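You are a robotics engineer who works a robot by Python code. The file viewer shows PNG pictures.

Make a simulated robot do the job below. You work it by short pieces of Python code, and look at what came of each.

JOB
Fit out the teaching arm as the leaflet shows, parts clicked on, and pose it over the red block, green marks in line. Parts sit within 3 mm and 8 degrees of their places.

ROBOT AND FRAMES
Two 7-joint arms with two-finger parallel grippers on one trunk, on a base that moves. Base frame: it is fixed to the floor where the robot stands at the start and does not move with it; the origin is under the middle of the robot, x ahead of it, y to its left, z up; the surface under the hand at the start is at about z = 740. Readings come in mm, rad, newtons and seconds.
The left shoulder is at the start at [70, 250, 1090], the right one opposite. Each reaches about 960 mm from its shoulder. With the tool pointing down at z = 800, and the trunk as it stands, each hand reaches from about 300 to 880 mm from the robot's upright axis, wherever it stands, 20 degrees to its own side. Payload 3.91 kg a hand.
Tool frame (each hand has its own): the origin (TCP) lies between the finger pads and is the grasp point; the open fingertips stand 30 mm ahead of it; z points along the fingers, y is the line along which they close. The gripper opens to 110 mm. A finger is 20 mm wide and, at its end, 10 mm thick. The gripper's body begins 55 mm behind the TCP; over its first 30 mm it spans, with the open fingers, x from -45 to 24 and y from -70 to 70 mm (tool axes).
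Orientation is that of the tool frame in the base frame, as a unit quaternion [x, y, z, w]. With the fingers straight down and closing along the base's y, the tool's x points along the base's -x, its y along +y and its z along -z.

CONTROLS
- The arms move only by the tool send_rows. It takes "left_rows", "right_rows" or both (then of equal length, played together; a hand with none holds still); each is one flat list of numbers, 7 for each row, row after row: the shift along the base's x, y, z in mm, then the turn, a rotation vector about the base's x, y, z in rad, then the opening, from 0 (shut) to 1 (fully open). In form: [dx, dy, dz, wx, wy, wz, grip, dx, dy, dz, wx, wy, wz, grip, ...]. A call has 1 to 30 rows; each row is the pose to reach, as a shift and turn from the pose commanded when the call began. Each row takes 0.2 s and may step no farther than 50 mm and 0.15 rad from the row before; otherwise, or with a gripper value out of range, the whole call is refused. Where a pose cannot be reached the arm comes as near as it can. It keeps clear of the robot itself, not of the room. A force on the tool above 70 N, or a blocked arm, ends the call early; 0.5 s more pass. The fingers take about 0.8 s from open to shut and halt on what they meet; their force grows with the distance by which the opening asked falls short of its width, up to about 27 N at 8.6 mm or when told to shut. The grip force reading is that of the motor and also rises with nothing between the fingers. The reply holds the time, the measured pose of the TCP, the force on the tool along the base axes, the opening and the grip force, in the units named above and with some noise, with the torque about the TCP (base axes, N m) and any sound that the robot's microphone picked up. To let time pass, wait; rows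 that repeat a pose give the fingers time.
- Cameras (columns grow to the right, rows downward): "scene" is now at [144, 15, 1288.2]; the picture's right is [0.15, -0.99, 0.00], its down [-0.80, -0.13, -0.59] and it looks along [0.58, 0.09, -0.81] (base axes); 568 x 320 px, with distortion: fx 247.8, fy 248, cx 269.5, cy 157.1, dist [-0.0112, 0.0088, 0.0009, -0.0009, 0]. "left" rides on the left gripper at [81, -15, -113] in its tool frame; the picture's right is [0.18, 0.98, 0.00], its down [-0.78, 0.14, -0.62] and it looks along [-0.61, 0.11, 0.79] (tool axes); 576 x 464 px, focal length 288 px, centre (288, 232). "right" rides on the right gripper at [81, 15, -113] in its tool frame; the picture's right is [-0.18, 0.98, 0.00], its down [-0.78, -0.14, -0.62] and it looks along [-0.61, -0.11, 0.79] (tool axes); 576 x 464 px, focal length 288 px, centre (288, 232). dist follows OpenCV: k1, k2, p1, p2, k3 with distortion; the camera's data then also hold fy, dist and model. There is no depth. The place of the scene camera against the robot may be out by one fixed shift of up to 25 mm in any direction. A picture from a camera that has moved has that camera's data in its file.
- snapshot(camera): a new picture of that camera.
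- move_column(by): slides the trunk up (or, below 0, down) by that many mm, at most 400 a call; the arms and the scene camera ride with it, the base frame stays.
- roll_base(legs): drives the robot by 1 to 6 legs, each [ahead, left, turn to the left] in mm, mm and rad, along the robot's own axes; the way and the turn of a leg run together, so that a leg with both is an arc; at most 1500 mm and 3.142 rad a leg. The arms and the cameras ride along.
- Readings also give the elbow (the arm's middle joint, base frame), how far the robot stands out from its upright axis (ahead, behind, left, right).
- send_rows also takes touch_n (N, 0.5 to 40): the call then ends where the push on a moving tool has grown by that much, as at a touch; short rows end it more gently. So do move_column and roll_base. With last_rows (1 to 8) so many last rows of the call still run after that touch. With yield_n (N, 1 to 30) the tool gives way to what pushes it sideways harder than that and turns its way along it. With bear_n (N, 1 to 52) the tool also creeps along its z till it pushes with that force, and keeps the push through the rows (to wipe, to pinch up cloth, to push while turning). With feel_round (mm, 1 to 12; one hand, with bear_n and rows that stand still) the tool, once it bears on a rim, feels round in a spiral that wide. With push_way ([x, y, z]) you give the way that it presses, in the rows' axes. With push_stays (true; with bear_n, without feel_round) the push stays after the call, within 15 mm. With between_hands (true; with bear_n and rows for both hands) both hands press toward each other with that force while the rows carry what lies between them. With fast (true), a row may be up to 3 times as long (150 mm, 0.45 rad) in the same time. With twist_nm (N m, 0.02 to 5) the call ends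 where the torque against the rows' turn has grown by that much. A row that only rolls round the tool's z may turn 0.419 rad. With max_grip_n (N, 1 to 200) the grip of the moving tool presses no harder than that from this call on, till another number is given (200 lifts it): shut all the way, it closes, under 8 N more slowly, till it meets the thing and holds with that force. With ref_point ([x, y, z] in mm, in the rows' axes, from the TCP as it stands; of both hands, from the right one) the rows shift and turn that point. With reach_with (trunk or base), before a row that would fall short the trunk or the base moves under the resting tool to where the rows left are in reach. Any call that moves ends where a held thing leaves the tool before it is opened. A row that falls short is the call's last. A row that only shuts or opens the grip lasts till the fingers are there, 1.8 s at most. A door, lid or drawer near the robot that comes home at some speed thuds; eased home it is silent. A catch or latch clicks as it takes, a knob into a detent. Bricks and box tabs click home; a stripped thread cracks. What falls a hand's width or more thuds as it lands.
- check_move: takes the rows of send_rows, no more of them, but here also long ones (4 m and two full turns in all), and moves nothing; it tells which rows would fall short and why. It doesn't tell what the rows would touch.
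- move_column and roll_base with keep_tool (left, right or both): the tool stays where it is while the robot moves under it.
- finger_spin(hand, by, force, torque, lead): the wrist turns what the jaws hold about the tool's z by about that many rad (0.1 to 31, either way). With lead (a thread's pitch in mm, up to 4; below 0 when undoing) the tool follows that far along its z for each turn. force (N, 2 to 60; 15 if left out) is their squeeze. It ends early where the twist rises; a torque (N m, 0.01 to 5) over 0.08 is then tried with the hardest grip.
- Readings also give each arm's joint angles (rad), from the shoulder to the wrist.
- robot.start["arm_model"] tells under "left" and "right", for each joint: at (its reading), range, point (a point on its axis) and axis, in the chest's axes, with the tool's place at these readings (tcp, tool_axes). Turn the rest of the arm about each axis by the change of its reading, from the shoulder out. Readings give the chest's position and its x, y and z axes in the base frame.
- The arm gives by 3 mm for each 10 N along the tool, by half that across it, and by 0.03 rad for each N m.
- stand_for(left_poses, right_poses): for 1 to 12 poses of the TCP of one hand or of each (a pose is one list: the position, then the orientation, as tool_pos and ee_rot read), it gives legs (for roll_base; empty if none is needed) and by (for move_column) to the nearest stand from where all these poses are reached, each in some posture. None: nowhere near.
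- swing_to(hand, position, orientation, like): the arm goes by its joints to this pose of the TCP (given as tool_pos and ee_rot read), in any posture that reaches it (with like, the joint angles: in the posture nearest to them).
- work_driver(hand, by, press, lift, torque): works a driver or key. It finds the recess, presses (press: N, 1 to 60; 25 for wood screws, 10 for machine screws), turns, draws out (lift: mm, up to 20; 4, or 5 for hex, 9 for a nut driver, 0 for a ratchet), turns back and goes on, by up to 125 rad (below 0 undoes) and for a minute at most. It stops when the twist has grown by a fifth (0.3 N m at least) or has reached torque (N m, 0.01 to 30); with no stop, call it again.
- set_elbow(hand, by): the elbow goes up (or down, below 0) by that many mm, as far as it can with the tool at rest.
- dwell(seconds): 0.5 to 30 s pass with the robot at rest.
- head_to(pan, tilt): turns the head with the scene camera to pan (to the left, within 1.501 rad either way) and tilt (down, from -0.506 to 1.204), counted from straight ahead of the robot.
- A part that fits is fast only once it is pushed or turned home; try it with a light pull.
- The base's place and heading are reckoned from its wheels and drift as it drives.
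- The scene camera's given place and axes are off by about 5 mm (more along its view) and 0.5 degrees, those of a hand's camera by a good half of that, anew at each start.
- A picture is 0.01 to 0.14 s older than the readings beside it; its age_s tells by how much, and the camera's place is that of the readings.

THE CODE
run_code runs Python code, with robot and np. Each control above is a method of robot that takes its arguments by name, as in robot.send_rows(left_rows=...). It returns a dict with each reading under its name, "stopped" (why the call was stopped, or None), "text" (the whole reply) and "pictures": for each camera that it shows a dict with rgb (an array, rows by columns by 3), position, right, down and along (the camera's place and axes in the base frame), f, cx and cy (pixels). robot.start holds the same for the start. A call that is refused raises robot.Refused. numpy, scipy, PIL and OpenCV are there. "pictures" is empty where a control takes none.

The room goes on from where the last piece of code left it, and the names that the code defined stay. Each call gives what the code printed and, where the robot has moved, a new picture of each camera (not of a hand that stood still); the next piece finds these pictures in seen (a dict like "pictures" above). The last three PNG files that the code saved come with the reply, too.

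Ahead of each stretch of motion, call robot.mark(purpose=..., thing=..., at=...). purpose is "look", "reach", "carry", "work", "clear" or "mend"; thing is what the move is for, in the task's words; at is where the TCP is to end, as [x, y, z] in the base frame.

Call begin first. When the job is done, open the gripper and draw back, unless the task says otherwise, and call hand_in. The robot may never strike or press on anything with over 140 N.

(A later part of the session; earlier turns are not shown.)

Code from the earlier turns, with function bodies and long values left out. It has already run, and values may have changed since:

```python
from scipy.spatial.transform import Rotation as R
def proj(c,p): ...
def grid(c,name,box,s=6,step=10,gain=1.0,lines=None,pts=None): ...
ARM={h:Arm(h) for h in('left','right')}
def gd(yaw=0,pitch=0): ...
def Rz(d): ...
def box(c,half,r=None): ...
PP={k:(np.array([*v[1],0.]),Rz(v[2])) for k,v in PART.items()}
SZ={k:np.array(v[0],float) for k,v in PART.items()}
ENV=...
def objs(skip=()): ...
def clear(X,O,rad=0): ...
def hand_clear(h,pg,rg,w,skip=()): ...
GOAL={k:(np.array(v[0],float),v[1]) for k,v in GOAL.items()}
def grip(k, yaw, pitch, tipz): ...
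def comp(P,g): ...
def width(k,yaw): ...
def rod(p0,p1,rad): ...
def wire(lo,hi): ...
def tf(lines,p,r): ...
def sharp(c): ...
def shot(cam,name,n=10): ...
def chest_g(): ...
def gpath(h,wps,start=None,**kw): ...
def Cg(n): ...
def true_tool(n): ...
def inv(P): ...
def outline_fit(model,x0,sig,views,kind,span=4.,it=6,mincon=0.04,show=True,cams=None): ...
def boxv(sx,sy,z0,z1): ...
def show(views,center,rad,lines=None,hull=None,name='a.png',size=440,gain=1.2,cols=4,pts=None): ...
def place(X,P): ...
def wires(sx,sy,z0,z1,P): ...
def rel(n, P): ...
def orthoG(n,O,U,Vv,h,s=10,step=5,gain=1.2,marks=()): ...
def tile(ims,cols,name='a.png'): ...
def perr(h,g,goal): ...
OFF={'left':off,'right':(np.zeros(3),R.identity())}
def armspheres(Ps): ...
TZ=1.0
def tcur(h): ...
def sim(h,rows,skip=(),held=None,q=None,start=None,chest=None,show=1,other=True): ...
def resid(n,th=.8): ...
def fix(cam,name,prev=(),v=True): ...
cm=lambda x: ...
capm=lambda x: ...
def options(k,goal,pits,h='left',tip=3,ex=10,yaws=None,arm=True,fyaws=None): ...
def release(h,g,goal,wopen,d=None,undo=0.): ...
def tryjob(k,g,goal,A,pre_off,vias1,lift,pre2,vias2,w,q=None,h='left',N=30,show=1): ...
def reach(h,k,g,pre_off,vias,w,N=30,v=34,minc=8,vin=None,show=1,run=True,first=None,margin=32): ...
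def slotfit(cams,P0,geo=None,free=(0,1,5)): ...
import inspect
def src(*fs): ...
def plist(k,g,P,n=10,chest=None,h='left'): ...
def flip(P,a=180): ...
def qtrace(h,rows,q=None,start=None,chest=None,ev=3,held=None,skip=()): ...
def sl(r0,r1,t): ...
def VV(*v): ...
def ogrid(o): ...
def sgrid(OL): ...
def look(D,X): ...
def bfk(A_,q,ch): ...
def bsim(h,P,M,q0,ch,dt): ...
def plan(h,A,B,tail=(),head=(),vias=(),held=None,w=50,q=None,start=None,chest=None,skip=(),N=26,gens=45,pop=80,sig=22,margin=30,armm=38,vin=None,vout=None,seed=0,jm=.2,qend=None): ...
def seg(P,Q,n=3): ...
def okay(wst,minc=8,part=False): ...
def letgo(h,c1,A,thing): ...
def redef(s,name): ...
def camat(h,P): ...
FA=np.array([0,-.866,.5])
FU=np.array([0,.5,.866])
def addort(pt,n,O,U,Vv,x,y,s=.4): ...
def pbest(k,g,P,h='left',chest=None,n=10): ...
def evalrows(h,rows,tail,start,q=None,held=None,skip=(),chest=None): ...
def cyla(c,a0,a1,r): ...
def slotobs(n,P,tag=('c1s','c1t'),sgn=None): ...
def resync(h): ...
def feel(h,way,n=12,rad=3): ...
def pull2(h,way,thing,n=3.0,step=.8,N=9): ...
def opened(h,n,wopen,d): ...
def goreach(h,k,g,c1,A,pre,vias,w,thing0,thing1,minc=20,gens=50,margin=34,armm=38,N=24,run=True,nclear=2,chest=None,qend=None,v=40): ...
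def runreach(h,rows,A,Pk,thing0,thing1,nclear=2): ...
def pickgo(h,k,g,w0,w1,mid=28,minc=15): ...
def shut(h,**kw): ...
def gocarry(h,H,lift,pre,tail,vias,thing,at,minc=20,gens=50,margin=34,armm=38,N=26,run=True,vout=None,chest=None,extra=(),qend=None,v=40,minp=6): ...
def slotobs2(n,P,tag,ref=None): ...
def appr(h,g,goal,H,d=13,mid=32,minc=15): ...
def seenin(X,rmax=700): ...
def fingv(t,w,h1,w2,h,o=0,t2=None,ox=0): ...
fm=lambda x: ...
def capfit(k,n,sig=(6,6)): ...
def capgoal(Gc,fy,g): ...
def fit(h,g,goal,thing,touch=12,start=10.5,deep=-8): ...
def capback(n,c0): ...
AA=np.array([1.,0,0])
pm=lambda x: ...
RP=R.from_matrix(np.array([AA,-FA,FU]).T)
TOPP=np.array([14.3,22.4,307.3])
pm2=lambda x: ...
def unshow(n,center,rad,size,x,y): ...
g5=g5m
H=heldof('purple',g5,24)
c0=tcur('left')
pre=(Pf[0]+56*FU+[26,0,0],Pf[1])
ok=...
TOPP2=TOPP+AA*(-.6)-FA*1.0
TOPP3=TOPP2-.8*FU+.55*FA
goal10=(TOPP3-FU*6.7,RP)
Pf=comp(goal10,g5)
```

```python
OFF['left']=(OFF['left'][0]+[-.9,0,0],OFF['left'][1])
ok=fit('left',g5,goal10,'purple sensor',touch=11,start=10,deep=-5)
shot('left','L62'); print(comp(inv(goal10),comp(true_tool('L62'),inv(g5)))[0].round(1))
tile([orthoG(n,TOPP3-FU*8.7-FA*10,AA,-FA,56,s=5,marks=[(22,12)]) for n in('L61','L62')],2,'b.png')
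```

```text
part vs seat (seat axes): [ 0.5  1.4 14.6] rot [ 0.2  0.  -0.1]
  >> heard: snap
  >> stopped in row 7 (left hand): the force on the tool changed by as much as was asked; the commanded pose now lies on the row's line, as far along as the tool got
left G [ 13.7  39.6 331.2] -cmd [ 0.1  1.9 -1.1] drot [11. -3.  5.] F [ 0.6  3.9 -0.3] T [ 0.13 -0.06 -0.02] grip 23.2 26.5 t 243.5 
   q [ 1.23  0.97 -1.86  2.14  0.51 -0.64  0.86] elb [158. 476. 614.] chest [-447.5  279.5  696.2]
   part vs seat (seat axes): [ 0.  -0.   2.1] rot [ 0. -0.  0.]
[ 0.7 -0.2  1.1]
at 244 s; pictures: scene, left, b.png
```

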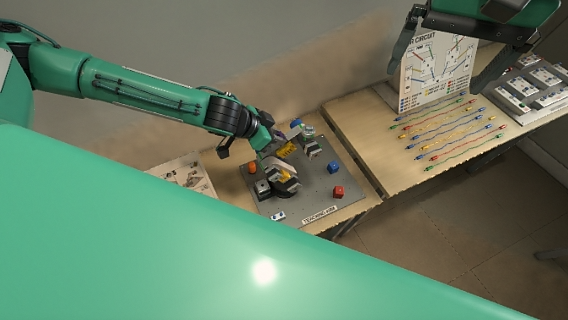

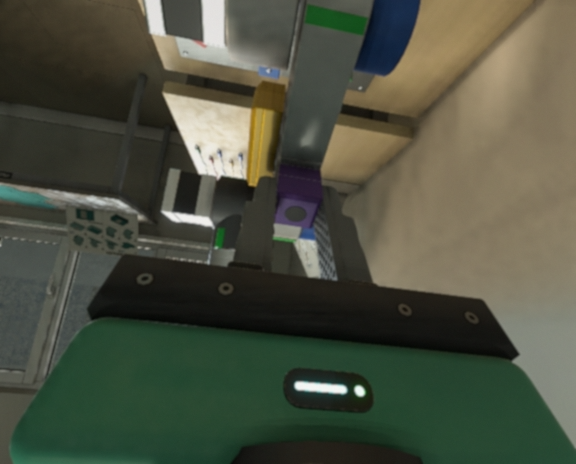

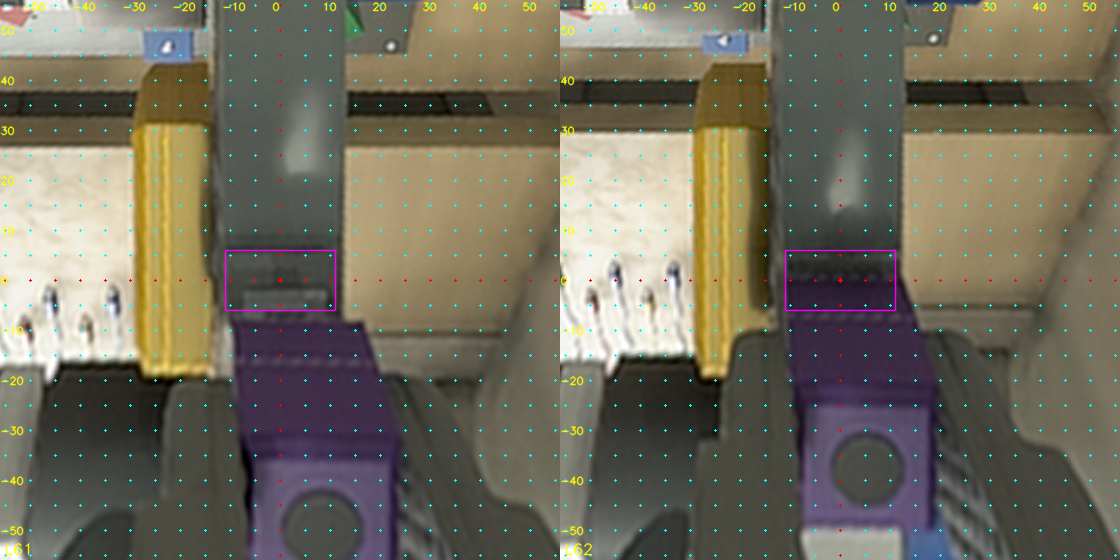

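```python
pull2('left',FU,'purple sensor',step=.55,N=6)
PP['purple']=(goal10[0]+FU*1.2,RP); ENV['studs']=ENV['studs'][1:]
print(seenin([-19,-42,358],330)); print(PP['adapter'][0],np.degrees(PP['adapter'][1].as_rotvec()),SZ['adapter'],seenin(PP['adapter'][0]+[0,0,8],520))
show(['L40','L41','L42','L50','L60','R2','R3','L3'],[-19.5,-41.5,352],30,size=380,cols=4,lines=tf(wire((-4,-10,0),(4,10,8)),np.array([-19.5,-41.5,353]),Rz(-65)))
show([n for n,d in seenin(PP['adapter'][0]+[0,0,8],520)][:8],PP['adapter'][0]+[0,0,8],36,lines=wires(30,36,0,14,PP['adapter']),size=380,cols=4,name='b.png',gain=1.5)
```

```text
>> stopped in row 4 (left hand): the force on the tool changed by as much as was asked; the commanded pose now lies on the row's line, as far along as the tool got
left G [ 13.7  39.6 331.2] -cmd [ 0.1  1.9 -1.1] drot [ 9. -1.  5.] F [-1.5  2.6  0.3] T [ 0.23 -0.17  0.01] grip 23.2 27.1 t 244.9 
   q [ 1.23  0.98 -1.86  2.14  0.51 -0.64  0.86] elb [157. 478. 613.] chest [-447.7  278.9  696.4]
   moved along the stud 0.0 held
[('S0', 244), ('R3', 295), ('L3', 241), ('L18', 214), ('L19', 193), ('L21', 226), ('L24', 210), ('L25', 196), ('L26', 197), ('L30', 267), ('L35', 325), ('L36', 318), ('L37', 315), ('L40', 238), ('L41', 199), ('L42', 192), ('L50', 263), ('L55', 257), ('L57', 222), ('L60', 251), ('L61', 226)]
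[217. 625.   1.] [ 0.  0. 76.] [30. 36. 14.] [('R0', 508), ('L0', 507), ('LA', 346), ('LB', 358), ('LC', 404), ('LD', 424), ('LE', 472), ('L27', 278), ('L28', 233), ('L29', 232), ('L38', 353)]
at 245 s; pictures: scene, a.png, b.png
```

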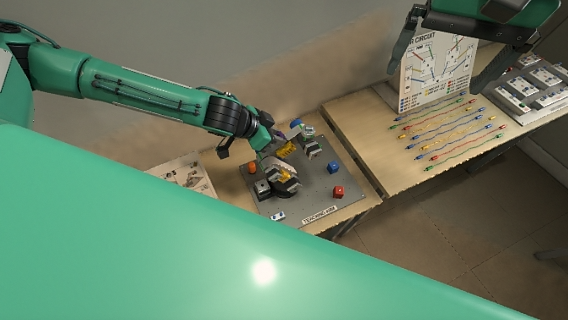

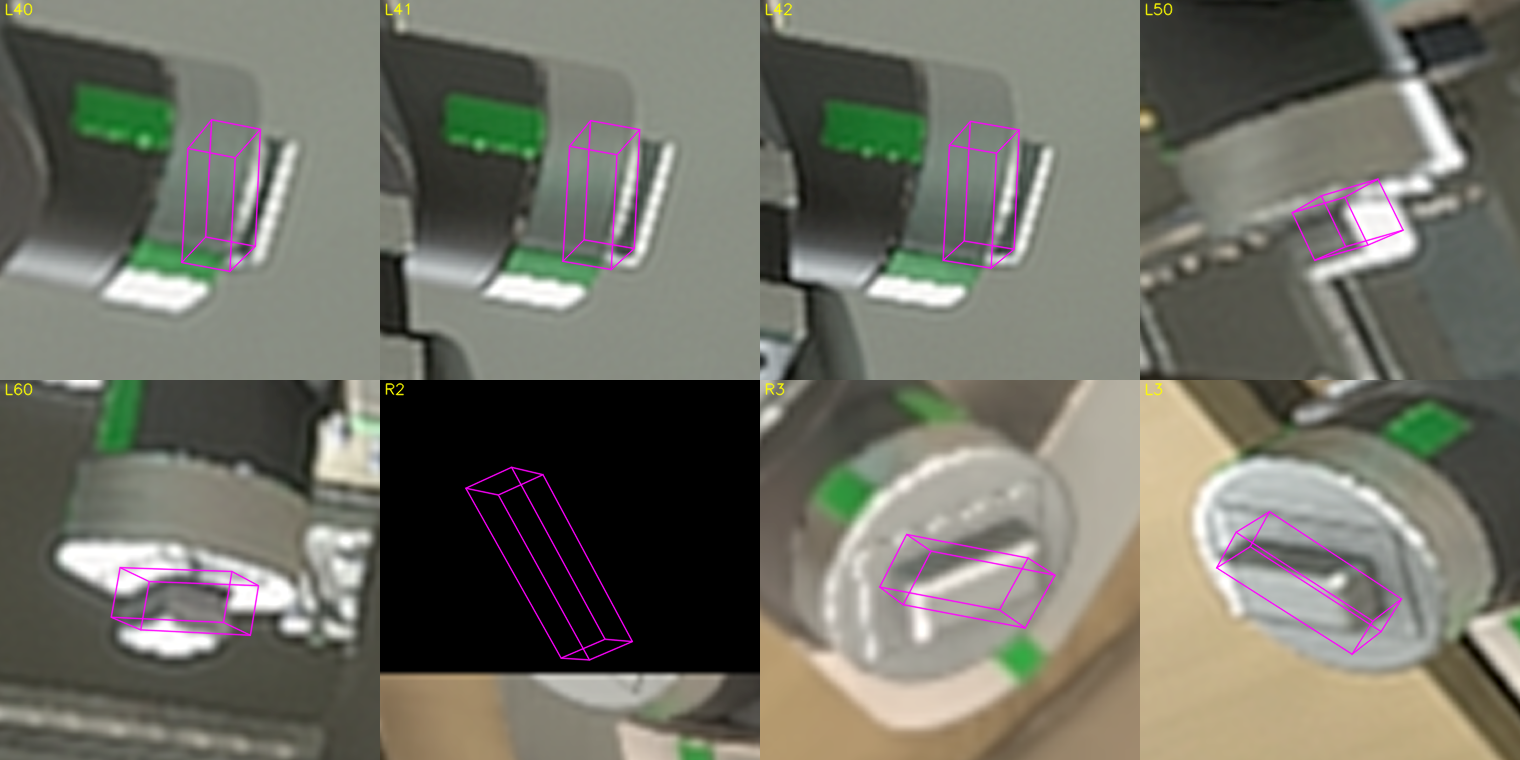

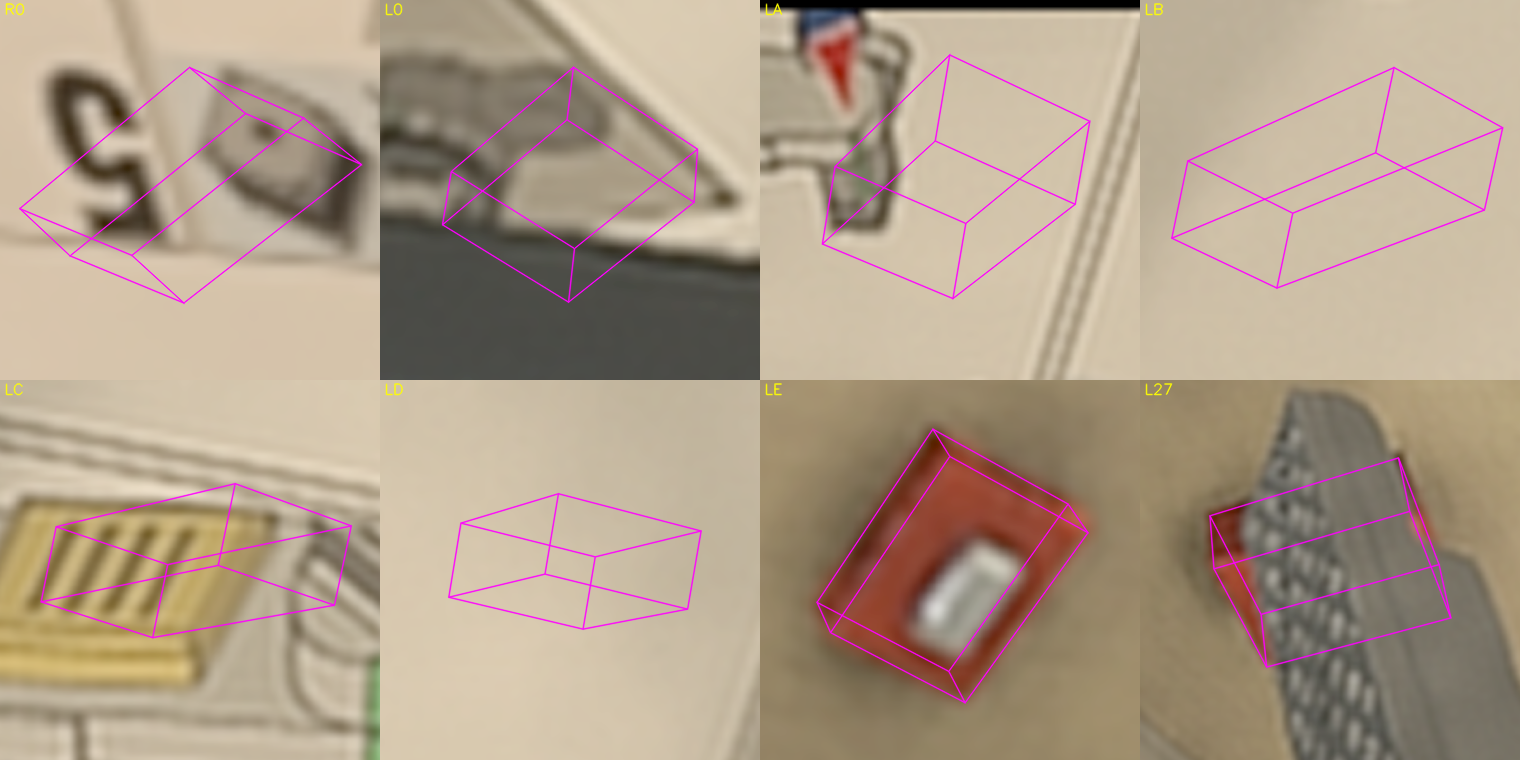

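```python
tile([orthoG(n,[-19.5,-41.5,z],[1,0,0],[0,1,0],26,s=8,marks=[(20,)]) for z in(357,365) for n in('R3','L3','S0','L60')],4)
for n in('LD',): 
    grid(sharp(Cg(n)),'b.png',(0,0,576,300),2,50)
```

```text
at 245 s; pictures: a.png, b.png
```

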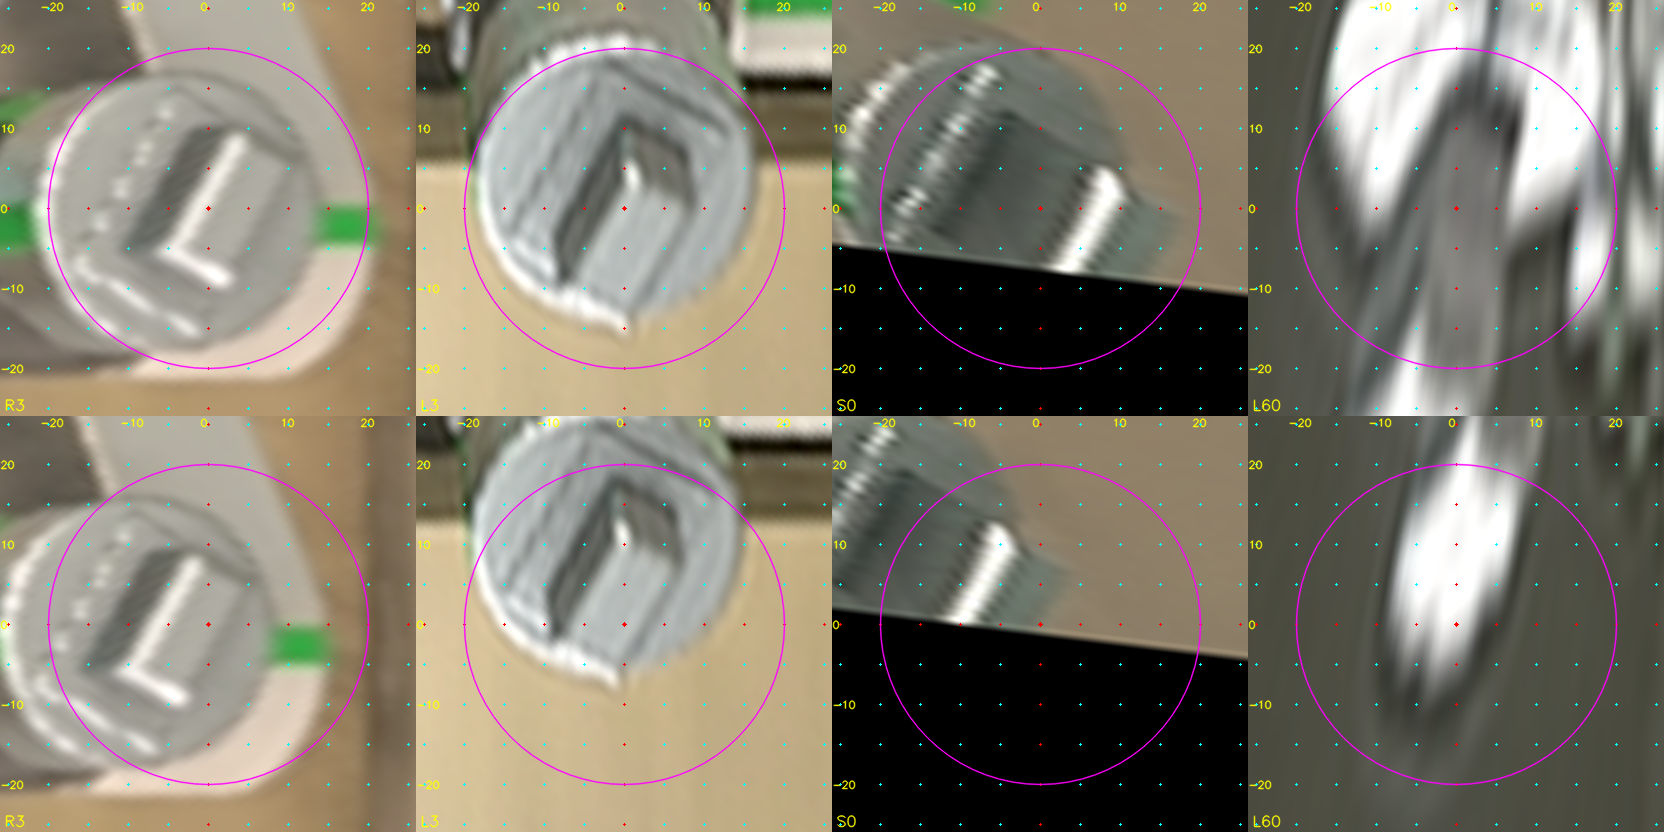

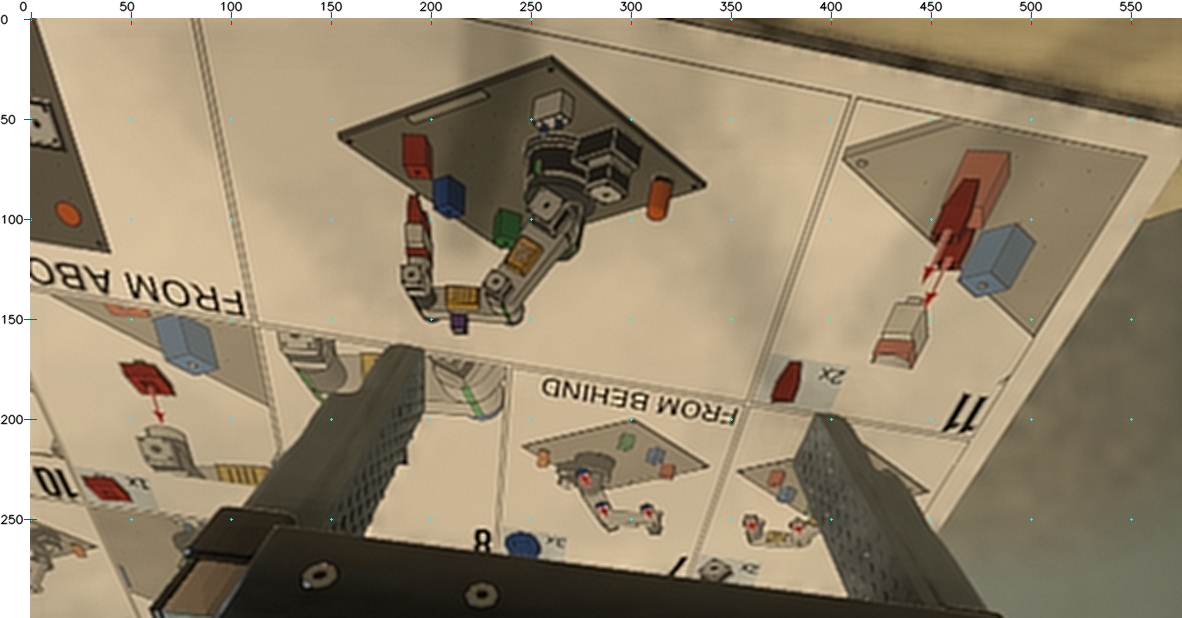

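```python
FL=np.array([-20.,-41.2,0]); GOAL['adapter']=(FL+[0,0,355.5],Rz(-30))
ENV['wrist'][1]=('cyl',np.array([-20,-41.2,328.]),np.array([18.5,25.]),np.eye(3)); ENV['studs']=[box(FL+[0,0,357],[5,9,4.5],Rz(-30))]
options('adapter',GOAL['adapter'],[-24,-16,-8,0,8,16,24],tip=2.5)
for y in(-90,0,90,180):
    for p in(-12,12): print('pick',y,p,pbest('adapter',grip('adapter',y,p,2.5),PP['adapter']),'| fit',pbest('adapter',grip('adapter',y,p,2.5),GOAL['adapter']))
print([width('adapter',y) for y in(-90,0)])
```

```text
== adapter               -24         -16          -8           0           8          16          24
pick   -90      .           .           .        8wall/18   20wall/46   30leaf/24   21leaf/3    [-1.   0.2  0. ]
pick     0      .           .           .           .        3wall/25    6wall/32    9wall/39   [-0.2 -1.   0. ]
pick    90   5leaf/3        .           .           .           .           .           .       [ 1.  -0.2  0. ]
pick   180  13wall/39   11wall/32    8wall/25    5wall/18       .           .           .       [0.2 1.  0. ]
fit    -90  81stud/94   81stud/94   81stud/94   81stud/85   81stud/81   81stud/84   81stud/112  [0.5 0.9 0. ]
fit      0  82stud/88   82stud/86   82stud/85   81stud/85   82stud/85   82stud/87   82stud/89   [-0.9  0.5  0. ]
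fit     90  81stud/111  81stud/84   81stud/81   81stud/85   81stud/94   81stud/94   81stud/94   [-0.5 -0.9  0. ]
fit    180  82stud/88   82stud/87   82stud/85   81stud/85   82stud/85   82stud/86   82stud/88   [ 0.9 -0.5  0. ]
pick -90 -12 x[-0.9  0.2  0.2] z[-0.2  0.1 -1. ] s-25 [ 0.2  1.2 -1.3  0.9  1.9 -0.8 -0. ] | fit x[0.5 0.8 0.2] z[ 0.1  0.2 -1. ] s 83 [ 1.4  0.4 -1.7  1.7  1.4 -1.6  0. ]
pick -90 12 x[-0.9  0.2 -0.2] z[ 0.2 -0.1 -1. ] s 32 [ 0.2  1.3 -1.5  1.2  1.6 -0.1  0.4] | fit x[ 0.5  0.8 -0.2] z[-0.1 -0.2 -1. ] s 89 [ 1.1  0.6 -1.3  1.9  1.2 -1.5 -0.1]
pick 0 -12 x[-0.2 -0.9  0.2] z[-0.1 -0.2 -1. ] s  7 [ 0.1  1.2 -1.3  0.9  2.6 -0.6  1. ] | fit x[-0.8  0.5  0.2] z[-0.2  0.1 -1. ] s 81 [ 1.3  0.5 -1.5  1.7  1.5 -1.6  1.4]
pick 0 12 x[-0.2 -0.9 -0.2] z[ 0.1  0.2 -1. ] s 28 [ 0.2  1.2 -1.3  1.2  1.3 -0.6  2.2] | fit x[-0.8  0.5 -0.2] z[ 0.2 -0.1 -1. ] s 80 [ 1.2  0.5 -1.5  1.9  1.  -1.6  1.7]
pick 90 -12 x[ 0.9 -0.2  0.2] z[ 0.2 -0.1 -1. ] s 32 [ 0.2  1.3 -1.5  1.2  1.6 -0.1 -2.7] | fit x[-0.5 -0.8  0.2] z[-0.1 -0.2 -1. ] s 89 [ 1.1  0.6 -1.3  1.9  1.2 -1.5  3. ]
pick 90 12 x[ 0.9 -0.2 -0.2] z[-0.2  0.1 -1. ] s-25 [ 0.2  1.2 -1.3  0.9  1.9 -0.8  3.1] | fit x[-0.5 -0.8 -0.2] z[ 0.1  0.2 -1. ] s 83 [ 1.4  0.4 -1.7  1.7  1.4 -1.6 -3.1]
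pick 180 -12 x[0.2 0.9 0.2] z[ 0.1  0.2 -1. ] s 28 [ 0.2  1.2 -1.3  1.2  1.3 -0.6 -0.9] | fit x[ 0.8 -0.5  0.2] z[ 0.2 -0.1 -1. ] s 80 [ 1.2  0.5 -1.5  1.9  1.  -1.6 -1.5]
pick 180 12 x[ 0.2  0.9 -0.2] z[-0.1 -0.2 -1. ] s  7 [ 0.1  1.2 -1.3  0.9  2.6 -0.6 -2.1] | fit x[ 0.8 -0.5 -0.2] z[-0.2  0.1 -1. ] s 81 [ 1.3  0.5 -1.5  1.7  1.5 -1.6 -1.7]
[np.float64(30.0), np.float64(36.0)]
at 245 s; pictures: none, as the robot has not moved
```

```python
c=tcur('left'); c1=(c[0],c[1],38/110); A=(c[0]+FU*42,c[1],38/110)
g6=grip('adapter',-90,12,2.5); Pk=comp(PP['adapter'],g6); pre=(Pk[0]+[-4,0,62],Pk[1]); print((Pk[1]*A[1].inv()).magnitude(),proj(camat('left',pre),PP['adapter'][0]+[0,0,12]))
rows,q=goreach('left','adapter',g6,c1,A,pre,VV(((120,300,370),sl(A[1],Pk[1],.4)),((200,560,260),sl(A[1],Pk[1],.9))),46,'purple sensor','red adapter',run=False,margin=38,armm=40,gens=70,N=28)
sim('left',rows[:3],start=c1)
qtrace('left',rows+gpath('left',[(*Pk,.4)],start=rows[-1],v=22),ev=2,skip=('adapter',));
```

```text
1.411821649196725 [297.425 146.075]
  plan: len 35059 hand 1115 arm 1020 joint 1390 dq 5834 min hand 17 arm 24 own 288 joint 0.01 [ 0.45  1.29 -1.85  1.19  2.33 -0.02 -0.15]
23 rows body 18.1 leaflet @19 | fing 19.4 purple @0 | arm 28.5 wall @18 | own 251  @12 | joint 0.03 3 @22 | ik -0.1  @19 
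   q [ 1.1   1.4  -2.54  1.4   2.49  0.05 -0.25] elbow [ 96. 642. 646.]
5 rows body 23.7 leaflet @0 | fing 2.5 table @4 | arm 35.5 leaflet @4 | own 263  @4 | joint 0.09 3 @0 | ik -0.0  @0 
   q [ 0.45  1.29 -1.85  1.19  2.32 -0.02 -0.15] elbow [ 79. 642. 579.]
[[14.0, 42.0, 332.0], [17.0, 75.0, 370.0], [38.0, 149.0, 368.0], [55.0, 224.0, 368.0], [80.0, 296.0, 360.0], [106.0, 368.0, 347.0], [119.0, 442.0, 333.0], [131.0, 515.0, 312.0], [162.0, 579.0, 283.0], [198.0, 628.0, 236.0], [220.0, 650.0, 167.0], [218.0, 641.0, 100.0], [208.0, 626.0, 97.0]]
NOT RUN
3 rows body 66.0 purple @0 | fing 6.8 purple @0 | arm 62.6 wall @1 | own 262  @0 | joint 0.26 4 @2 | ik -0.0  @0 
   q [ 1.32  1.09 -1.88  2.25  0.62 -0.65  0.82] elbow [156. 519. 641.]
0 [ 14.  49. 355.] [-0.  -0.7 -0.7] [ 1.28  1.02 -1.87  2.19  0.56 -0.64  0.83] [160. 491. 626.] (62.6, 'wall') (66.0, 'purple')
2 [ 28. 112. 369.] [ 0.  -0.6 -0.8] [ 1.32  1.19 -1.89  2.28  0.69 -0.64  0.83] [144. 556. 650.] (64.6, 'wall') (102.8, 'purple')
4 [ 46. 186. 369.] [-0.  -0.6 -0.8] [ 1.33  1.42 -1.94  2.33  0.85 -0.56  0.78] [105. 634. 671.] (86.4, 'wall') (117.3, 'leaflet')
6 [ 66. 261. 365.] [ 0.  -0.6 -0.8] [ 1.33  1.63 -1.96  2.34  1.05 -0.52  0.68] [ 53. 697. 691.] (130.6, 'wall') (111.7, 'leaflet')
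8 [ 94. 332. 354.] [ 0.1 -0.5 -0.9] [ 1.3   1.77 -1.95  2.29  1.19 -0.58  0.56] [ 10. 733. 706.] (152.8, 'wall') (110.4, 'leaflet')
10 [114. 405. 341.] [ 0.1 -0.4 -0.9] [ 1.27  1.89 -1.94  2.21  1.37 -0.62  0.41] [-27. 756. 722.] (131.8, 'wall') (101.6, 'wall')
12 [123. 479. 323.] [-0.  -0.4 -0.9] [ 1.26  1.98 -1.98  2.07  1.74 -0.64  0.16] [-57. 771. 733.] (107.0, 'wall') (92.0, 'wall')
14 [145. 548. 298.] [-0.  -0.3 -0.9] [ 1.26  1.99 -2.04  1.9   1.88 -0.68  0.12] [-62. 773. 732.] (82.3, 'wall') (75.6, 'wall')
16 [181. 606. 262.] [ 0.  -0.2 -1. ] [ 1.23  1.91 -2.09  1.73  1.84 -0.61  0.24] [-36. 761. 727.] (56.9, 'wall') (51.8, 'wall')
18 [212. 644. 204.] [ 0.1 -0.1 -1. ] [ 1.21  1.75 -2.24  1.53  1.92 -0.46  0.3 ] [ 14. 731. 705.] (34.3, 'wall') (29.2, 'wall')
20 [225. 651. 128.] [ 0.1 -0.1 -1. ] [ 1.09  1.5  -2.41  1.34  2.54 -0.2  -0.15] [ 76. 671. 665.] (28.5, 'wall') (18.1, 'leaflet')
22 [212. 631.  97.] [ 0.2 -0.1 -1. ] [ 1.01  1.42 -2.42  1.37  2.51  0.   -0.25] [ 91. 649. 644.] (40.1, 'wall') (21.4, 'wall')
24 [208. 626.  88.] [ 0.2 -0.1 -1. ] [ 0.98  1.39 -2.42  1.37  2.46  0.04 -0.22] [ 95. 642. 637.] (37.6, 'leaflet') (21.4, 'leaflet')
26 [211. 626.  54.] [ 0.2 -0.1 -1. ] [ 0.61  1.33 -2.03  1.26  2.35  0.01 -0.15] [ 86. 641. 600.] (37.7, 'leaflet') (27.1, 'wall')
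28 [212. 626.  35.] [ 0.2 -0.1 -1. ] [ 0.45  1.29 -1.85  1.19  2.32 -0.02 -0.15] [ 79. 642. 579.] (35.5, 'leaflet') (25.9, 'wall')
at 245 s; pictures: none, as the robot has not moved
```

```python
OA=objs(('adapter',)); ch=chest_g()
for pit in(6,9,12,15):
    for dz in(0,62):
        pose=comp(PP['adapter'],grip('adapter',-90,pit,2.5)); pose=(pose[0]+[0,0,dz],pose[1]); out=[]; q=np.array([.1,1.3,-1.2,1.2,1.,-.3,.9])
        for q3 in(-1.5,-1.3,-1.1,-.9,-.7):
            A_=ARM['left']; lim=A_.lim.copy(); A_.lim[2]=[q3-1e-4,q3+1e-4]; q[2]=q3; q,e=A_.ik(*pose,q,ch,it=60); A_.lim[:]=lim
            X,rad=armspheres(A_.fk(q,ch)[2]); out.append('%.1f: q5 %.1f q6 %.2f c%d'%(q3,q[4],q[5],clear(X,OA,rad)[0]))
        print(pit,dz,hand_clear('left',*pose,44,('adapter',))[0],' | '.join(out))
```

```text
6 0 (17.1, 'wall') -1.5: q5 2.0 q6 -0.24 c39 | -1.3: q5 1.8 q6 -0.28 c39 | -1.1: q5 1.7 q6 -0.32 c39 | -0.9: q5 1.6 q6 -0.37 c39 | -0.7: q5 1.6 q6 -0.43 c36
6 62 (17.1, 'wall') -1.5: q5 1.8 q6 -0.26 c39 | -1.3: q5 1.7 q6 -0.28 c39 | -1.1: q5 1.7 q6 -0.30 c39 | -0.9: q5 1.6 q6 -0.33 c39 | -0.7: q5 1.6 q6 -0.37 c39
9 0 (21.5, 'wall') -1.5: q5 1.9 q6 -0.16 c40 | -1.3: q5 1.8 q6 -0.20 c38 | -1.1: q5 1.7 q6 -0.25 c35 | -0.9: q5 1.6 q6 -0.30 c32 | -0.7: q5 1.5 q6 -0.36 c29
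9 62 (21.5, 'wall') -1.5: q5 1.6 q6 -0.18 c50 | -1.3: q5 1.6 q6 -0.21 c50 | -1.1: q5 1.5 q6 -0.23 c50 | -0.9: q5 1.5 q6 -0.26 c50 | -0.7: q5 1.5 q6 -0.30 c50
12 0 (25.9, 'wall') -1.5: q5 1.6 q6 -0.09 c32 | -1.3: q5 1.6 q6 -0.13 c30 | -1.1: q5 1.5 q6 -0.18 c27 | -0.9: q5 1.5 q6 -0.23 c24 | -0.7: q5 1.4 q6 -0.29 c20
12 62 (25.0, 'leaflet') -1.5: q5 1.3 q6 -0.12 c42 | -1.3: q5 1.3 q6 -0.14 c42 | -1.1: q5 1.3 q6 -0.16 c42 | -0.9: q5 1.3 q6 -0.19 c42 | -0.7: q5 1.3 q6 -0.23 c42
15 0 (30.1, 'leaflet') -1.5: q5 0.5 q6 -0.04 c23 | -1.3: q5 1.0 q6 -0.07 c21 | -1.1: q5 1.2 q6 -0.11 c19 | -0.9: q5 1.2 q6 -0.16 c16 | -0.7: q5 1.3 q6 -0.22 c12
15 62 (22.9, 'leaflet') -1.5: q5 0.5 q6 -0.09 c31 | -1.3: q5 0.7 q6 -0.10 c31 | -1.1: q5 0.8 q6 -0.12 c31 | -0.9: q5 0.9 q6 -0.14 c31 | -0.7: q5 1.0 q6 -0.17 c31
at 245 s; pictures: none, as the robot has not moved
```

```python
redef(inspect.getsource(plan).replace("cq=(np.diff","pj=pj+(np.maximum(.26-np.abs(Q[...,5]),0)**2).sum(1)*200**2\n        cq=(np.diff"),'plan')
g6=grip('adapter',-90,10,2.5); Pk=comp(PP['adapter'],g6); pre=(Pk[0]+[-4,0,62],Pk[1])
best=None
for vv in(VV(((110,280,370),gd(-40,25)),((190,540,270),Pk[1])),VV(((120,260,370),sl(A[1],Pk[1],.9)),((200,540,260),Pk[1]))):
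    vv[0]=(vv[0][0],vv[0][1] if best else R.from_rotvec([.35,-.25,0])*sl(A[1],Pk[1],.7))
    rows,q=goreach('left','adapter',g6,c1,A,pre,vv,46,'purple sensor','red adapter',run=False,margin=36,armm=38,gens=80,N=28,qend=-1.0); best=(best or [])+[rows]
    qtrace('left',rows+gpath('left',[(*Pk,.4)],start=rows[-1],v=22),ev=4,skip=('adapter',))
```

```text
plan: len 31930 hand 930 arm 773 joint 505 dq 3495 min hand 16 arm 21 own 289 joint 0.23 [-0.06  1.27 -1.11  1.17  1.62 -0.22  0.32]
23 rows body 18.4 wall @18 | fing 18.8 purple @0 | arm 24.3 wall @18 | own 258  @12 | joint 0.18 4 @3 | ik -0.0  @0 
   q [-0.05  1.45 -1.17  1.38  1.45 -0.19  0.59] elbow [ 56. 686. 630.]
5 rows body 22.9 wall @4 | fing 2.5 table @4 | arm 33.7 leaflet @4 | own 258  @4 | joint 1.1 1 @0 | ik -0.0  @0 
   q [-0.04  1.28 -1.14  1.17  1.64 -0.21  0.32] elbow [ 44. 674. 564.]
[[14.0, 42.0, 332.0], [15.0, 69.0, 369.0], [30.0, 120.0, 367.0], [50.0, 196.0, 354.0], [73.0, 271.0, 338.0], [98.0, 345.0, 329.0], [116.0, 414.0, 324.0], [131.0, 491.0, 309.0], [158.0, 559.0, 279.0], [195.0, 610.0, 231.0], [218.0, 636.0, 160.0], [216.0, 634.0, 101.0], [209.0, 626.0, 97.0]]
NOT RUN
0 [ 20.  88. 369.] [ 0.  -0.7 -0.7] [ 1.19  1.15 -1.79  2.28  0.44 -0.64  1.03] [145. 545. 626.] (63.1, 'wall') (66.0, 'purple')
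4 [ 61. 234. 346.] [ 0.1 -0.7 -0.7] [ 0.92  1.55 -1.74  2.32  0.06 -0.33  1.5 ] [ 70. 679. 678.] (86.4, 'wall') (80.2, 'leaflet')
8 [108. 379. 327.] [ 0.2 -0.5 -0.8] [ 0.72  1.81 -1.64  2.27  0.31 -0.28  1.52] [ 15. 724. 754.] (157.8, 'leaflet') (70.7, 'leaflet')
12 [142. 527. 296.] [ 0.2 -0.2 -1. ] [ 0.16  1.93 -1.29  2.08  0.96 -0.24  1.22] [ 33. 690. 818.] (123.2, 'wall') (79.6, 'leaflet')
16 [209. 627. 198.] [ 0.  0. -1.] [-0.04  1.69 -1.13  1.6   1.66 -0.4   0.78] [ 63. 685. 726.] (34.2, 'wall') (28.0, 'wall')
20 [211. 629.  97.] [ 0.2 -0.  -1. ] [-0.05  1.45 -1.17  1.37  1.54 -0.21  0.55] [ 56. 686. 630.] (24.3, 'wall') (18.4, 'wall')
24 [212. 626.  54.] [ 0.2 -0.  -1. ] [-0.03  1.33 -1.16  1.24  1.57 -0.2   0.42] [ 49. 679. 585.] (40.7, 'leaflet') (23.1, 'leaflet')
28 [213. 626.  35.] [ 0.2 -0.  -1. ] [-0.03  1.28 -1.15  1.17  1.64 -0.21  0.32] [ 44. 674. 564.] (33.8, 'leaflet') (22.9, 'wall')
  plan: len 31571 hand 945 arm 771 joint 462 dq 3527 min hand 17 arm 21 own 281 joint 0.19 [-0.07  1.27 -1.1   1.17  1.62 -0.22  0.32]
23 rows body 17.9 wall @19 | fing 18.6 purple @0 | arm 24.6 wall @18 | own 258  @11 | joint 0.14 4 @4 | ik -0.0  @0 
   q [-0.06  1.45 -1.16  1.38  1.45 -0.19  0.59] elbow [ 56. 686. 630.]
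5 rows body 22.9 wall @4 | fing 2.5 table @4 | arm 33.6 leaflet @4 | own 258  @4 | joint 1.09 1 @0 | ik -0.0  @0 
   q [-0.04  1.28 -1.14  1.17  1.63 -0.21  0.32] elbow [ 43. 675. 564.]
[[14.0, 42.0, 332.0], [15.0, 69.0, 369.0], [26.0, 112.0, 367.0], [44.0, 183.0, 363.0], [67.0, 258.0, 352.0], [92.0, 332.0, 340.0], [112.0, 407.0, 328.0], [124.0, 483.0, 312.0], [156.0, 548.0, 281.0], [195.0, 596.0, 232.0], [219.0, 627.0, 165.0], [217.0, 633.0, 101.0], [209.0, 626.0, 97.0]]
NOT RUN
0 [ 19.  87. 369.] [ 0.1 -0.7 -0.7] [ 1.2   1.13 -1.8   2.29  0.44 -0.69  1.03] [147. 538. 625.] (63.1, 'wall') (66.0, 'purple')
4 [ 55. 221. 358.] [ 0.2 -0.7 -0.7] [ 0.94  1.53 -1.72  2.36  0.11 -0.42  1.6 ] [ 75. 673. 674.] (81.8, 'wall') (92.5, 'leaflet')
8 [103. 369. 333.] [ 0.2 -0.5 -0.8] [ 0.77  1.82 -1.68  2.28  0.31 -0.26  1.66] [ 13. 727. 751.] (157.9, 'wall') (76.4, 'leaflet')
12 [137. 517. 298.] [ 0.1 -0.2 -1. ] [ 0.17  1.93 -1.29  2.09  1.01 -0.25  1.32] [ 33. 690. 818.] (125.4, 'wall') (76.5, 'leaflet')
16 [209. 615. 201.] [ 0.1  0.  -1. ] [-0.05  1.69 -1.11  1.62  1.63 -0.39  0.81] [ 64. 685. 727.] (36.2, 'wall') (28.6, 'wall')
20 [212. 629.  97.] [ 0.2 -0.  -1. ] [-0.06  1.45 -1.16  1.37  1.54 -0.21  0.54] [ 56. 686. 630.] (24.6, 'wall') (17.9, 'wall')
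24 [212. 626.  54.] [ 0.2 -0.  -1. ] [-0.04  1.33 -1.16  1.24  1.57 -0.2   0.42] [ 48. 679. 584.] (40.7, 'leaflet') (23.1, 'leaflet')
28 [213. 626.  35.] [ 0.2 -0.  -1. ] [-0.04  1.28 -1.14  1.17  1.64 -0.21  0.32] [ 43. 675. 564.] (33.7, 'leaflet') (22.9, 'wall')
at 245 s; pictures: none, as the robot has not moved
```

```python
XOB=[rod(np.array([104.,250,265]),np.array([82.,671,265]),7),rod(np.array([104.,250,265]),np.array([-39.,243,0]),7),('box',np.array([379.,0,300]),np.array([100.,3000,1500]),np.eye(3))]
best=[]
for ang,pp in((55,(185,560,230)),(30,(195,600,220))):
    Rm=Rz(-ang)*Pk[1]
    vv=VV(((110,280,370),sl(A[1],Rz(-76)*Pk[1],.6)),(pp,Rm))
    rows,q=goreach('left','adapter',g6,c1,A,pre,vv,46,'purple sensor','red adapter',run=False,margin=36,armm=36,gens=90,N=28,qend=-1.0); best.append(rows)
    qtrace('left',rows+gpath('left',[(*Pk,.4)],start=rows[-1],v=22),ev=4,skip=('adapter',))
```

```text
plan: len 32740 hand 464 arm 11 joint 6333 dq 3904 min hand 23 arm 33 own 298 joint 0.28 [ 0.38  1.29 -1.73  1.17  2.04 -0.09  0.09]
26 rows body 22.5 wall @22 | fing 19.4 purple @0 | arm 39.3 leaflet @19 | own 266  @0 | joint 0.22 4 @3 | ik -0.1  @22 
   q [ 0.75  1.44 -2.1   1.38  1.49 -0.09  0.67] elbow [ 81. 661. 641.]
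5 rows body 22.9 wall @4 | fing 2.5 table @4 | arm 40.3 leaflet @4 | own 263  @4 | joint 0.47 3 @0 | ik -0.1  @0 
   q [ 0.37  1.29 -1.72  1.17  2.02 -0.09  0.11] elbow [ 73. 647. 576.]
[[14.0, 42.0, 332.0], [17.0, 75.0, 369.0], [51.0, 145.0, 359.0], [96.0, 207.0, 350.0], [137.0, 263.0, 333.0], [164.0, 329.0, 305.0], [180.0, 395.0, 266.0], [190.0, 452.0, 214.0], [186.0, 494.0, 152.0], [183.0, 538.0, 117.0], [187.0, 569.0, 103.0], [195.0, 595.0, 96.0], [202.0, 613.0, 95.0], [208.0, 625.0, 96.0]]
0 [ 32. 111. 365.] [ 0.  -0.6 -0.8] [ 1.4   1.16 -1.98  2.27  0.71 -0.66  0.6 ] [150. 543. 660.] (62.6, 'wall') (66.0, 'purple')
4 [118. 235. 342.] [ 0.2 -0.3 -0.9] [ 1.49  1.41 -2.08  2.25  0.8  -0.85  0.28] [109. 629. 681.] (78.3, 'wall') (110.0, 'leaflet')
8 [172. 363. 286.] [ 0.1 -0.2 -1. ] [ 1.44  1.59 -2.13  2.04  1.1  -0.77 -0.09] [ 63. 687. 685.] (86.4, 'wall') (59.8, 'wall')
12 [189. 472. 184.] [-0.   0.1 -1. ] [ 1.26  1.48 -2.21  1.73  1.29 -0.71 -0.38] [ 87. 658. 670.] (44.0, 'wall') (36.7, 'wall')
16 [184. 554. 109.] [ 0.1  0.1 -1. ] [ 0.98  1.42 -2.19  1.55  1.2  -0.41  0.1 ] [ 93. 647. 645.] (42.6, 'leaflet') (27.0, 'leaflet')
20 [199. 605.  95.] [ 0.1 -0.1 -1. ] [ 0.82  1.43 -2.15  1.42  1.46 -0.11  0.3 ] [ 84. 657. 640.] (39.3, 'leaflet') (22.7, 'wall')
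24 [209. 626.  97.] [ 0.2 -0.  -1. ] [ 0.75  1.44 -2.1   1.38  1.49 -0.09  0.67] [ 81. 661. 641.] (41.3, 'leaflet') (22.5, 'wall')
28 [212. 626.  41.] [ 0.2 -0.  -1. ] [ 0.41  1.31 -1.76  1.19  1.99 -0.08  0.15] [ 76. 648. 583.] (41.9, 'leaflet') (23.3, 'wall')
32 [213. 626.  35.] [ 0.2 -0.  -1. ] [ 0.37  1.29 -1.72  1.17  2.02 -0.09  0.11] [ 73. 647. 576.] (40.3, 'leaflet') (22.9, 'wall')
  plan: len 35103 hand 195 arm 176 joint 2045 dq 6871 min hand 25 arm 26 own 287 joint 0.23 [-0.03  1.28 -1.15  1.17  1.64 -0.21  0.32]
24 rows body 19.4 leaflet @21 | fing 19.4 purple @0 | arm 30.3 leaflet @20 | own 256  @11 | joint 0.01 3 @23 | ik -0.1  @11 
   q [ 1.12  1.39 -2.56  1.38  1.06 -0.01  1.2 ] elbow [ 98. 639. 646.]
5 rows body 22.9 wall @4 | fing 2.5 table @4 | arm 44.7 leaflet @0 | own 265  @4 | joint 0.05 3 @0 | ik -0.0  @0 
   q [ 0.78  1.23 -2.33  1.17  1.08  0.09  1.27] elbow [104. 607. 583.]
[[14.0, 42.0, 332.0], [20.0, 75.0, 375.0], [51.0, 146.0, 370.0], [73.0, 221.0, 353.0], [96.0, 296.0, 345.0], [117.0, 372.0, 341.0], [135.0, 449.0, 333.0], [153.0, 523.0, 311.0], [185.0, 589.0, 281.0], [211.0, 643.0, 237.0], [214.0, 666.0, 165.0], [211.0, 654.0, 122.0], [209.0, 632.0, 100.0]]
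NOT RUN
0 [ 37. 110. 377.] [ 0.1 -0.7 -0.7] [ 1.25  1.2  -1.85  2.32  0.39 -0.71  0.9 ] [140. 563. 640.] (62.9, 'wall') (66.0, 'purple')
4 [ 84. 258. 348.] [ 0.2 -0.7 -0.7] [ 1.03  1.62 -1.84  2.29  0.06 -0.27  1.14] [ 54. 696. 693.] (92.9, 'wall') (92.0, 'leaflet')
8 [127. 411. 338.] [ 0.3 -0.4 -0.9] [ 0.7   1.88 -1.58  2.26  0.59 -0.35  0.55] [  1. 730. 774.] (160.2, 'wall') (92.9, 'leaflet')
12 [168. 556. 297.] [ 0.1 -0.4 -0.9] [-0.35  1.99 -1.11  1.87  1.04  0.45  0.37] [ 79. 633. 830.] (94.6, 'wall') (55.1, 'wall')
16 [215. 661. 201.] [ 0.5 -0.3 -0.8] [-0.18  1.68 -1.35  1.54  1.58  0.55  0.1 ] [ 63. 686. 721.] (64.6, 'leaflet') (29.6, 'leaflet')
20 [210. 642. 108.] [ 0.2 -0.1 -1. ] [ 0.12  1.49 -1.45  1.39  1.08  0.03  0.91] [ 61. 685. 646.] (30.3, 'leaflet') (19.4, 'leaflet')
24 [210. 626.  71.] [ 0.2 -0.  -1. ] [ 0.92  1.33 -2.4   1.3   1.07  0.03  1.21] [101. 628. 620.] (38.2, 'leaflet') (20.7, 'leaflet')
28 [213. 626.  35.] [ 0.2 -0.  -1. ] [ 0.78  1.23 -2.33  1.17  1.08  0.09  1.27] [104. 607. 583.] (45.3, 'leaflet') (22.9, 'wall')
at 245 s; pictures: none, as the robot has not moved
```

```python
rows=best[0]; runreach('left',rows,A,Pk,'purple sensor','red adapter')
fix('left','L63')
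am=lambda x:place(np.vstack([boxv(x[3],x[4],-1.5,x[5]-1),boxv(x[3]-2,x[4]-2,0,x[5])]),(np.array([x[0],x[1],TZ]),Rz(x[2])))
xa=outline_fit(am,[217,625,76,30,36,14],[5,5,8,2,2,2],['L63'],'red',span=6,it=8); show(['L63'],[*xa[:2],10],34,hull=[am(xa)],size=700,name='b.png',gain=1.4)
```

```text
left G [ 15.6  45.2 355.6] -cmd [ 2.  -0.5 -0.3] drot [4. 2. 5.] F [-0.2  0.2  0. ] T [0.01 0.03 0.  ] grip 38.3 0.1 t 246.2 
   q [ 1.28  1.02 -1.85  2.2   0.56 -0.65  0.83] elb [159. 495. 623.] chest [-448.2  279.3  697.2]
left G [208.9 624.   96.7] -cmd [ 0.5  1.7 -0.7] drot [2. 6. 1.] F [ 0.4  1.1 -0.6] T [-0.03 -0.01 -0.01] grip 46.3 0.1 t 252.4 
   q [ 0.72  1.44 -2.06  1.39  1.44 -0.09  0.71] elb [ 79. 664. 643.] chest [-447.   280.6  699.3]
[0, 0] kept 0 rms -1.00 L63 true [209.5 624.4  96.1] true-cmd [ 1.1  2.2 -1.4] [-0.  8.  1.] true-reading [ 0.6  0.4 -0.7] [-2.  2. -0.]
fit [217.43 625.77  76.27  31.07  36.49  13.7 ] n {'L63': 129} med 0.08 px
at 252 s; pictures: scene, left, b.png
```

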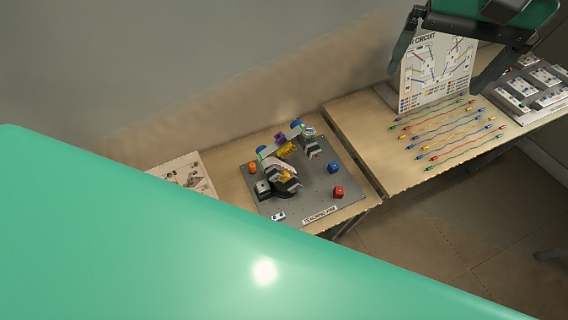

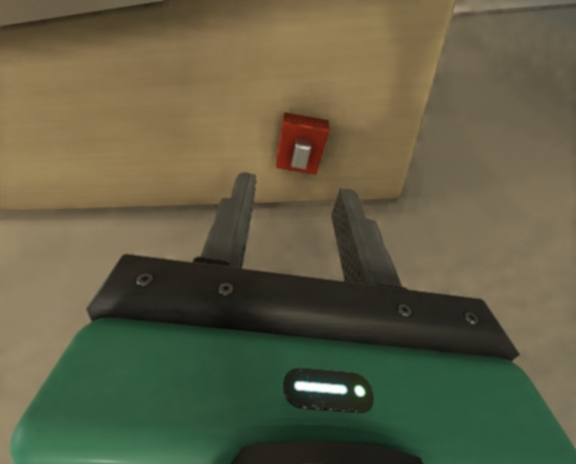

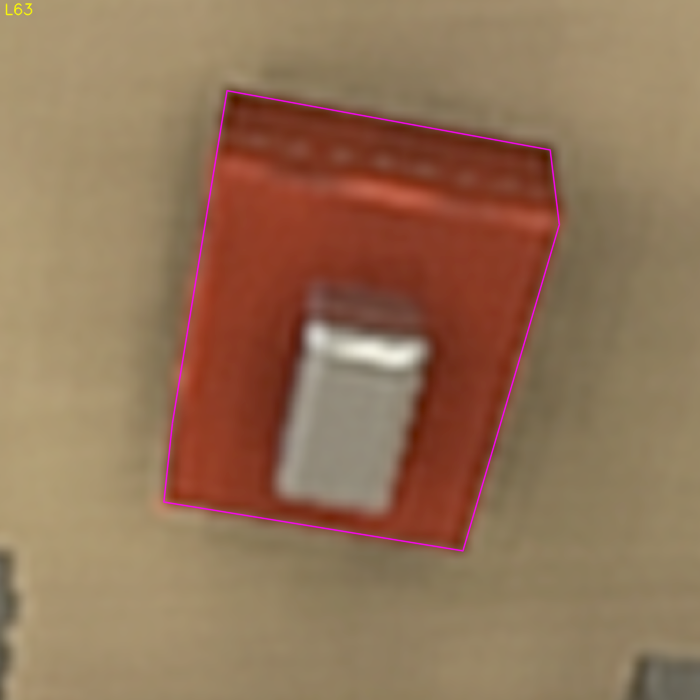

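```python
PP['adapter']=(np.array([*xa[:2],TZ]),Rz(xa[2])); SZ['adapter']=np.array([30.,36,14])
if pickgo('left','adapter',g6,44,42,mid=24):
    shut('left'); shot('left','L64')
    x2=outline_fit(lambda x:am(np.r_[x,xa[3:]]),xa[:3],[4,4,2],['L64'],'red',span=3); P=(np.array([*x2[:2],TZ]),Rz(x2[2])); g6m=rel('L64',P); print(g6m[0].round(1),g6[0].round(1),np.degrees((g6m[1]*g6[1].inv()).as_rotvec()).round(1),inv(g6m)[0].round(1))
    show(['L64'],[*x2[:2],10],30,hull=[am(np.r_[x2,xa[3:]])],lines=wires(10,18,13,21,P),size=700,name='a.png',gain=1.4)
```

```text
5 rows body 22.7 wall @4 | fing 2.5 table @4 | arm 40.7 leaflet @4 | own 262  @4 | joint 0.5 3 @0 | ik -0.0  @0 
   q [ 0.37  1.29 -1.72  1.16  2.01 -0.09  0.13] elbow [ 74. 648. 576.]
left G [212.  626.6  34.1] -cmd [-0.1  2.  -2. ] drot [-0.  2.  7.] F [-0.1 -0.   0.4] T [-0.01 -0.04  0.  ] grip 42.1 0.0 t 254.4 
   q [ 0.4   1.3  -1.76  1.19  1.9  -0.07  0.26] elb [ 74. 648. 581.] chest [-445.5  280.3  696.3]
left G [212.2 625.2  35.3] -cmd [ 0.1  0.5 -0.8] drot [-0.  4.  7.] F [ 0.5 -0.3  0.9] T [0.01 0.04 0.  ] grip 31.2 27.2 t 255.0 
   q [ 0.4   1.31 -1.75  1.2   1.9  -0.08  0.26] elb [ 74. 648. 581.] chest [-445.5  280.3  696.3]
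fit [217.22 624.34  78.32] n {'L64': 140} med 0.44 px
[ 0.2  5.6 34.3] [-0.   4.3 33.8] [-0.   0.  -1.7] [ 0.5 -0.  34.7]
at 255 s; pictures: scene, left, a.png
```

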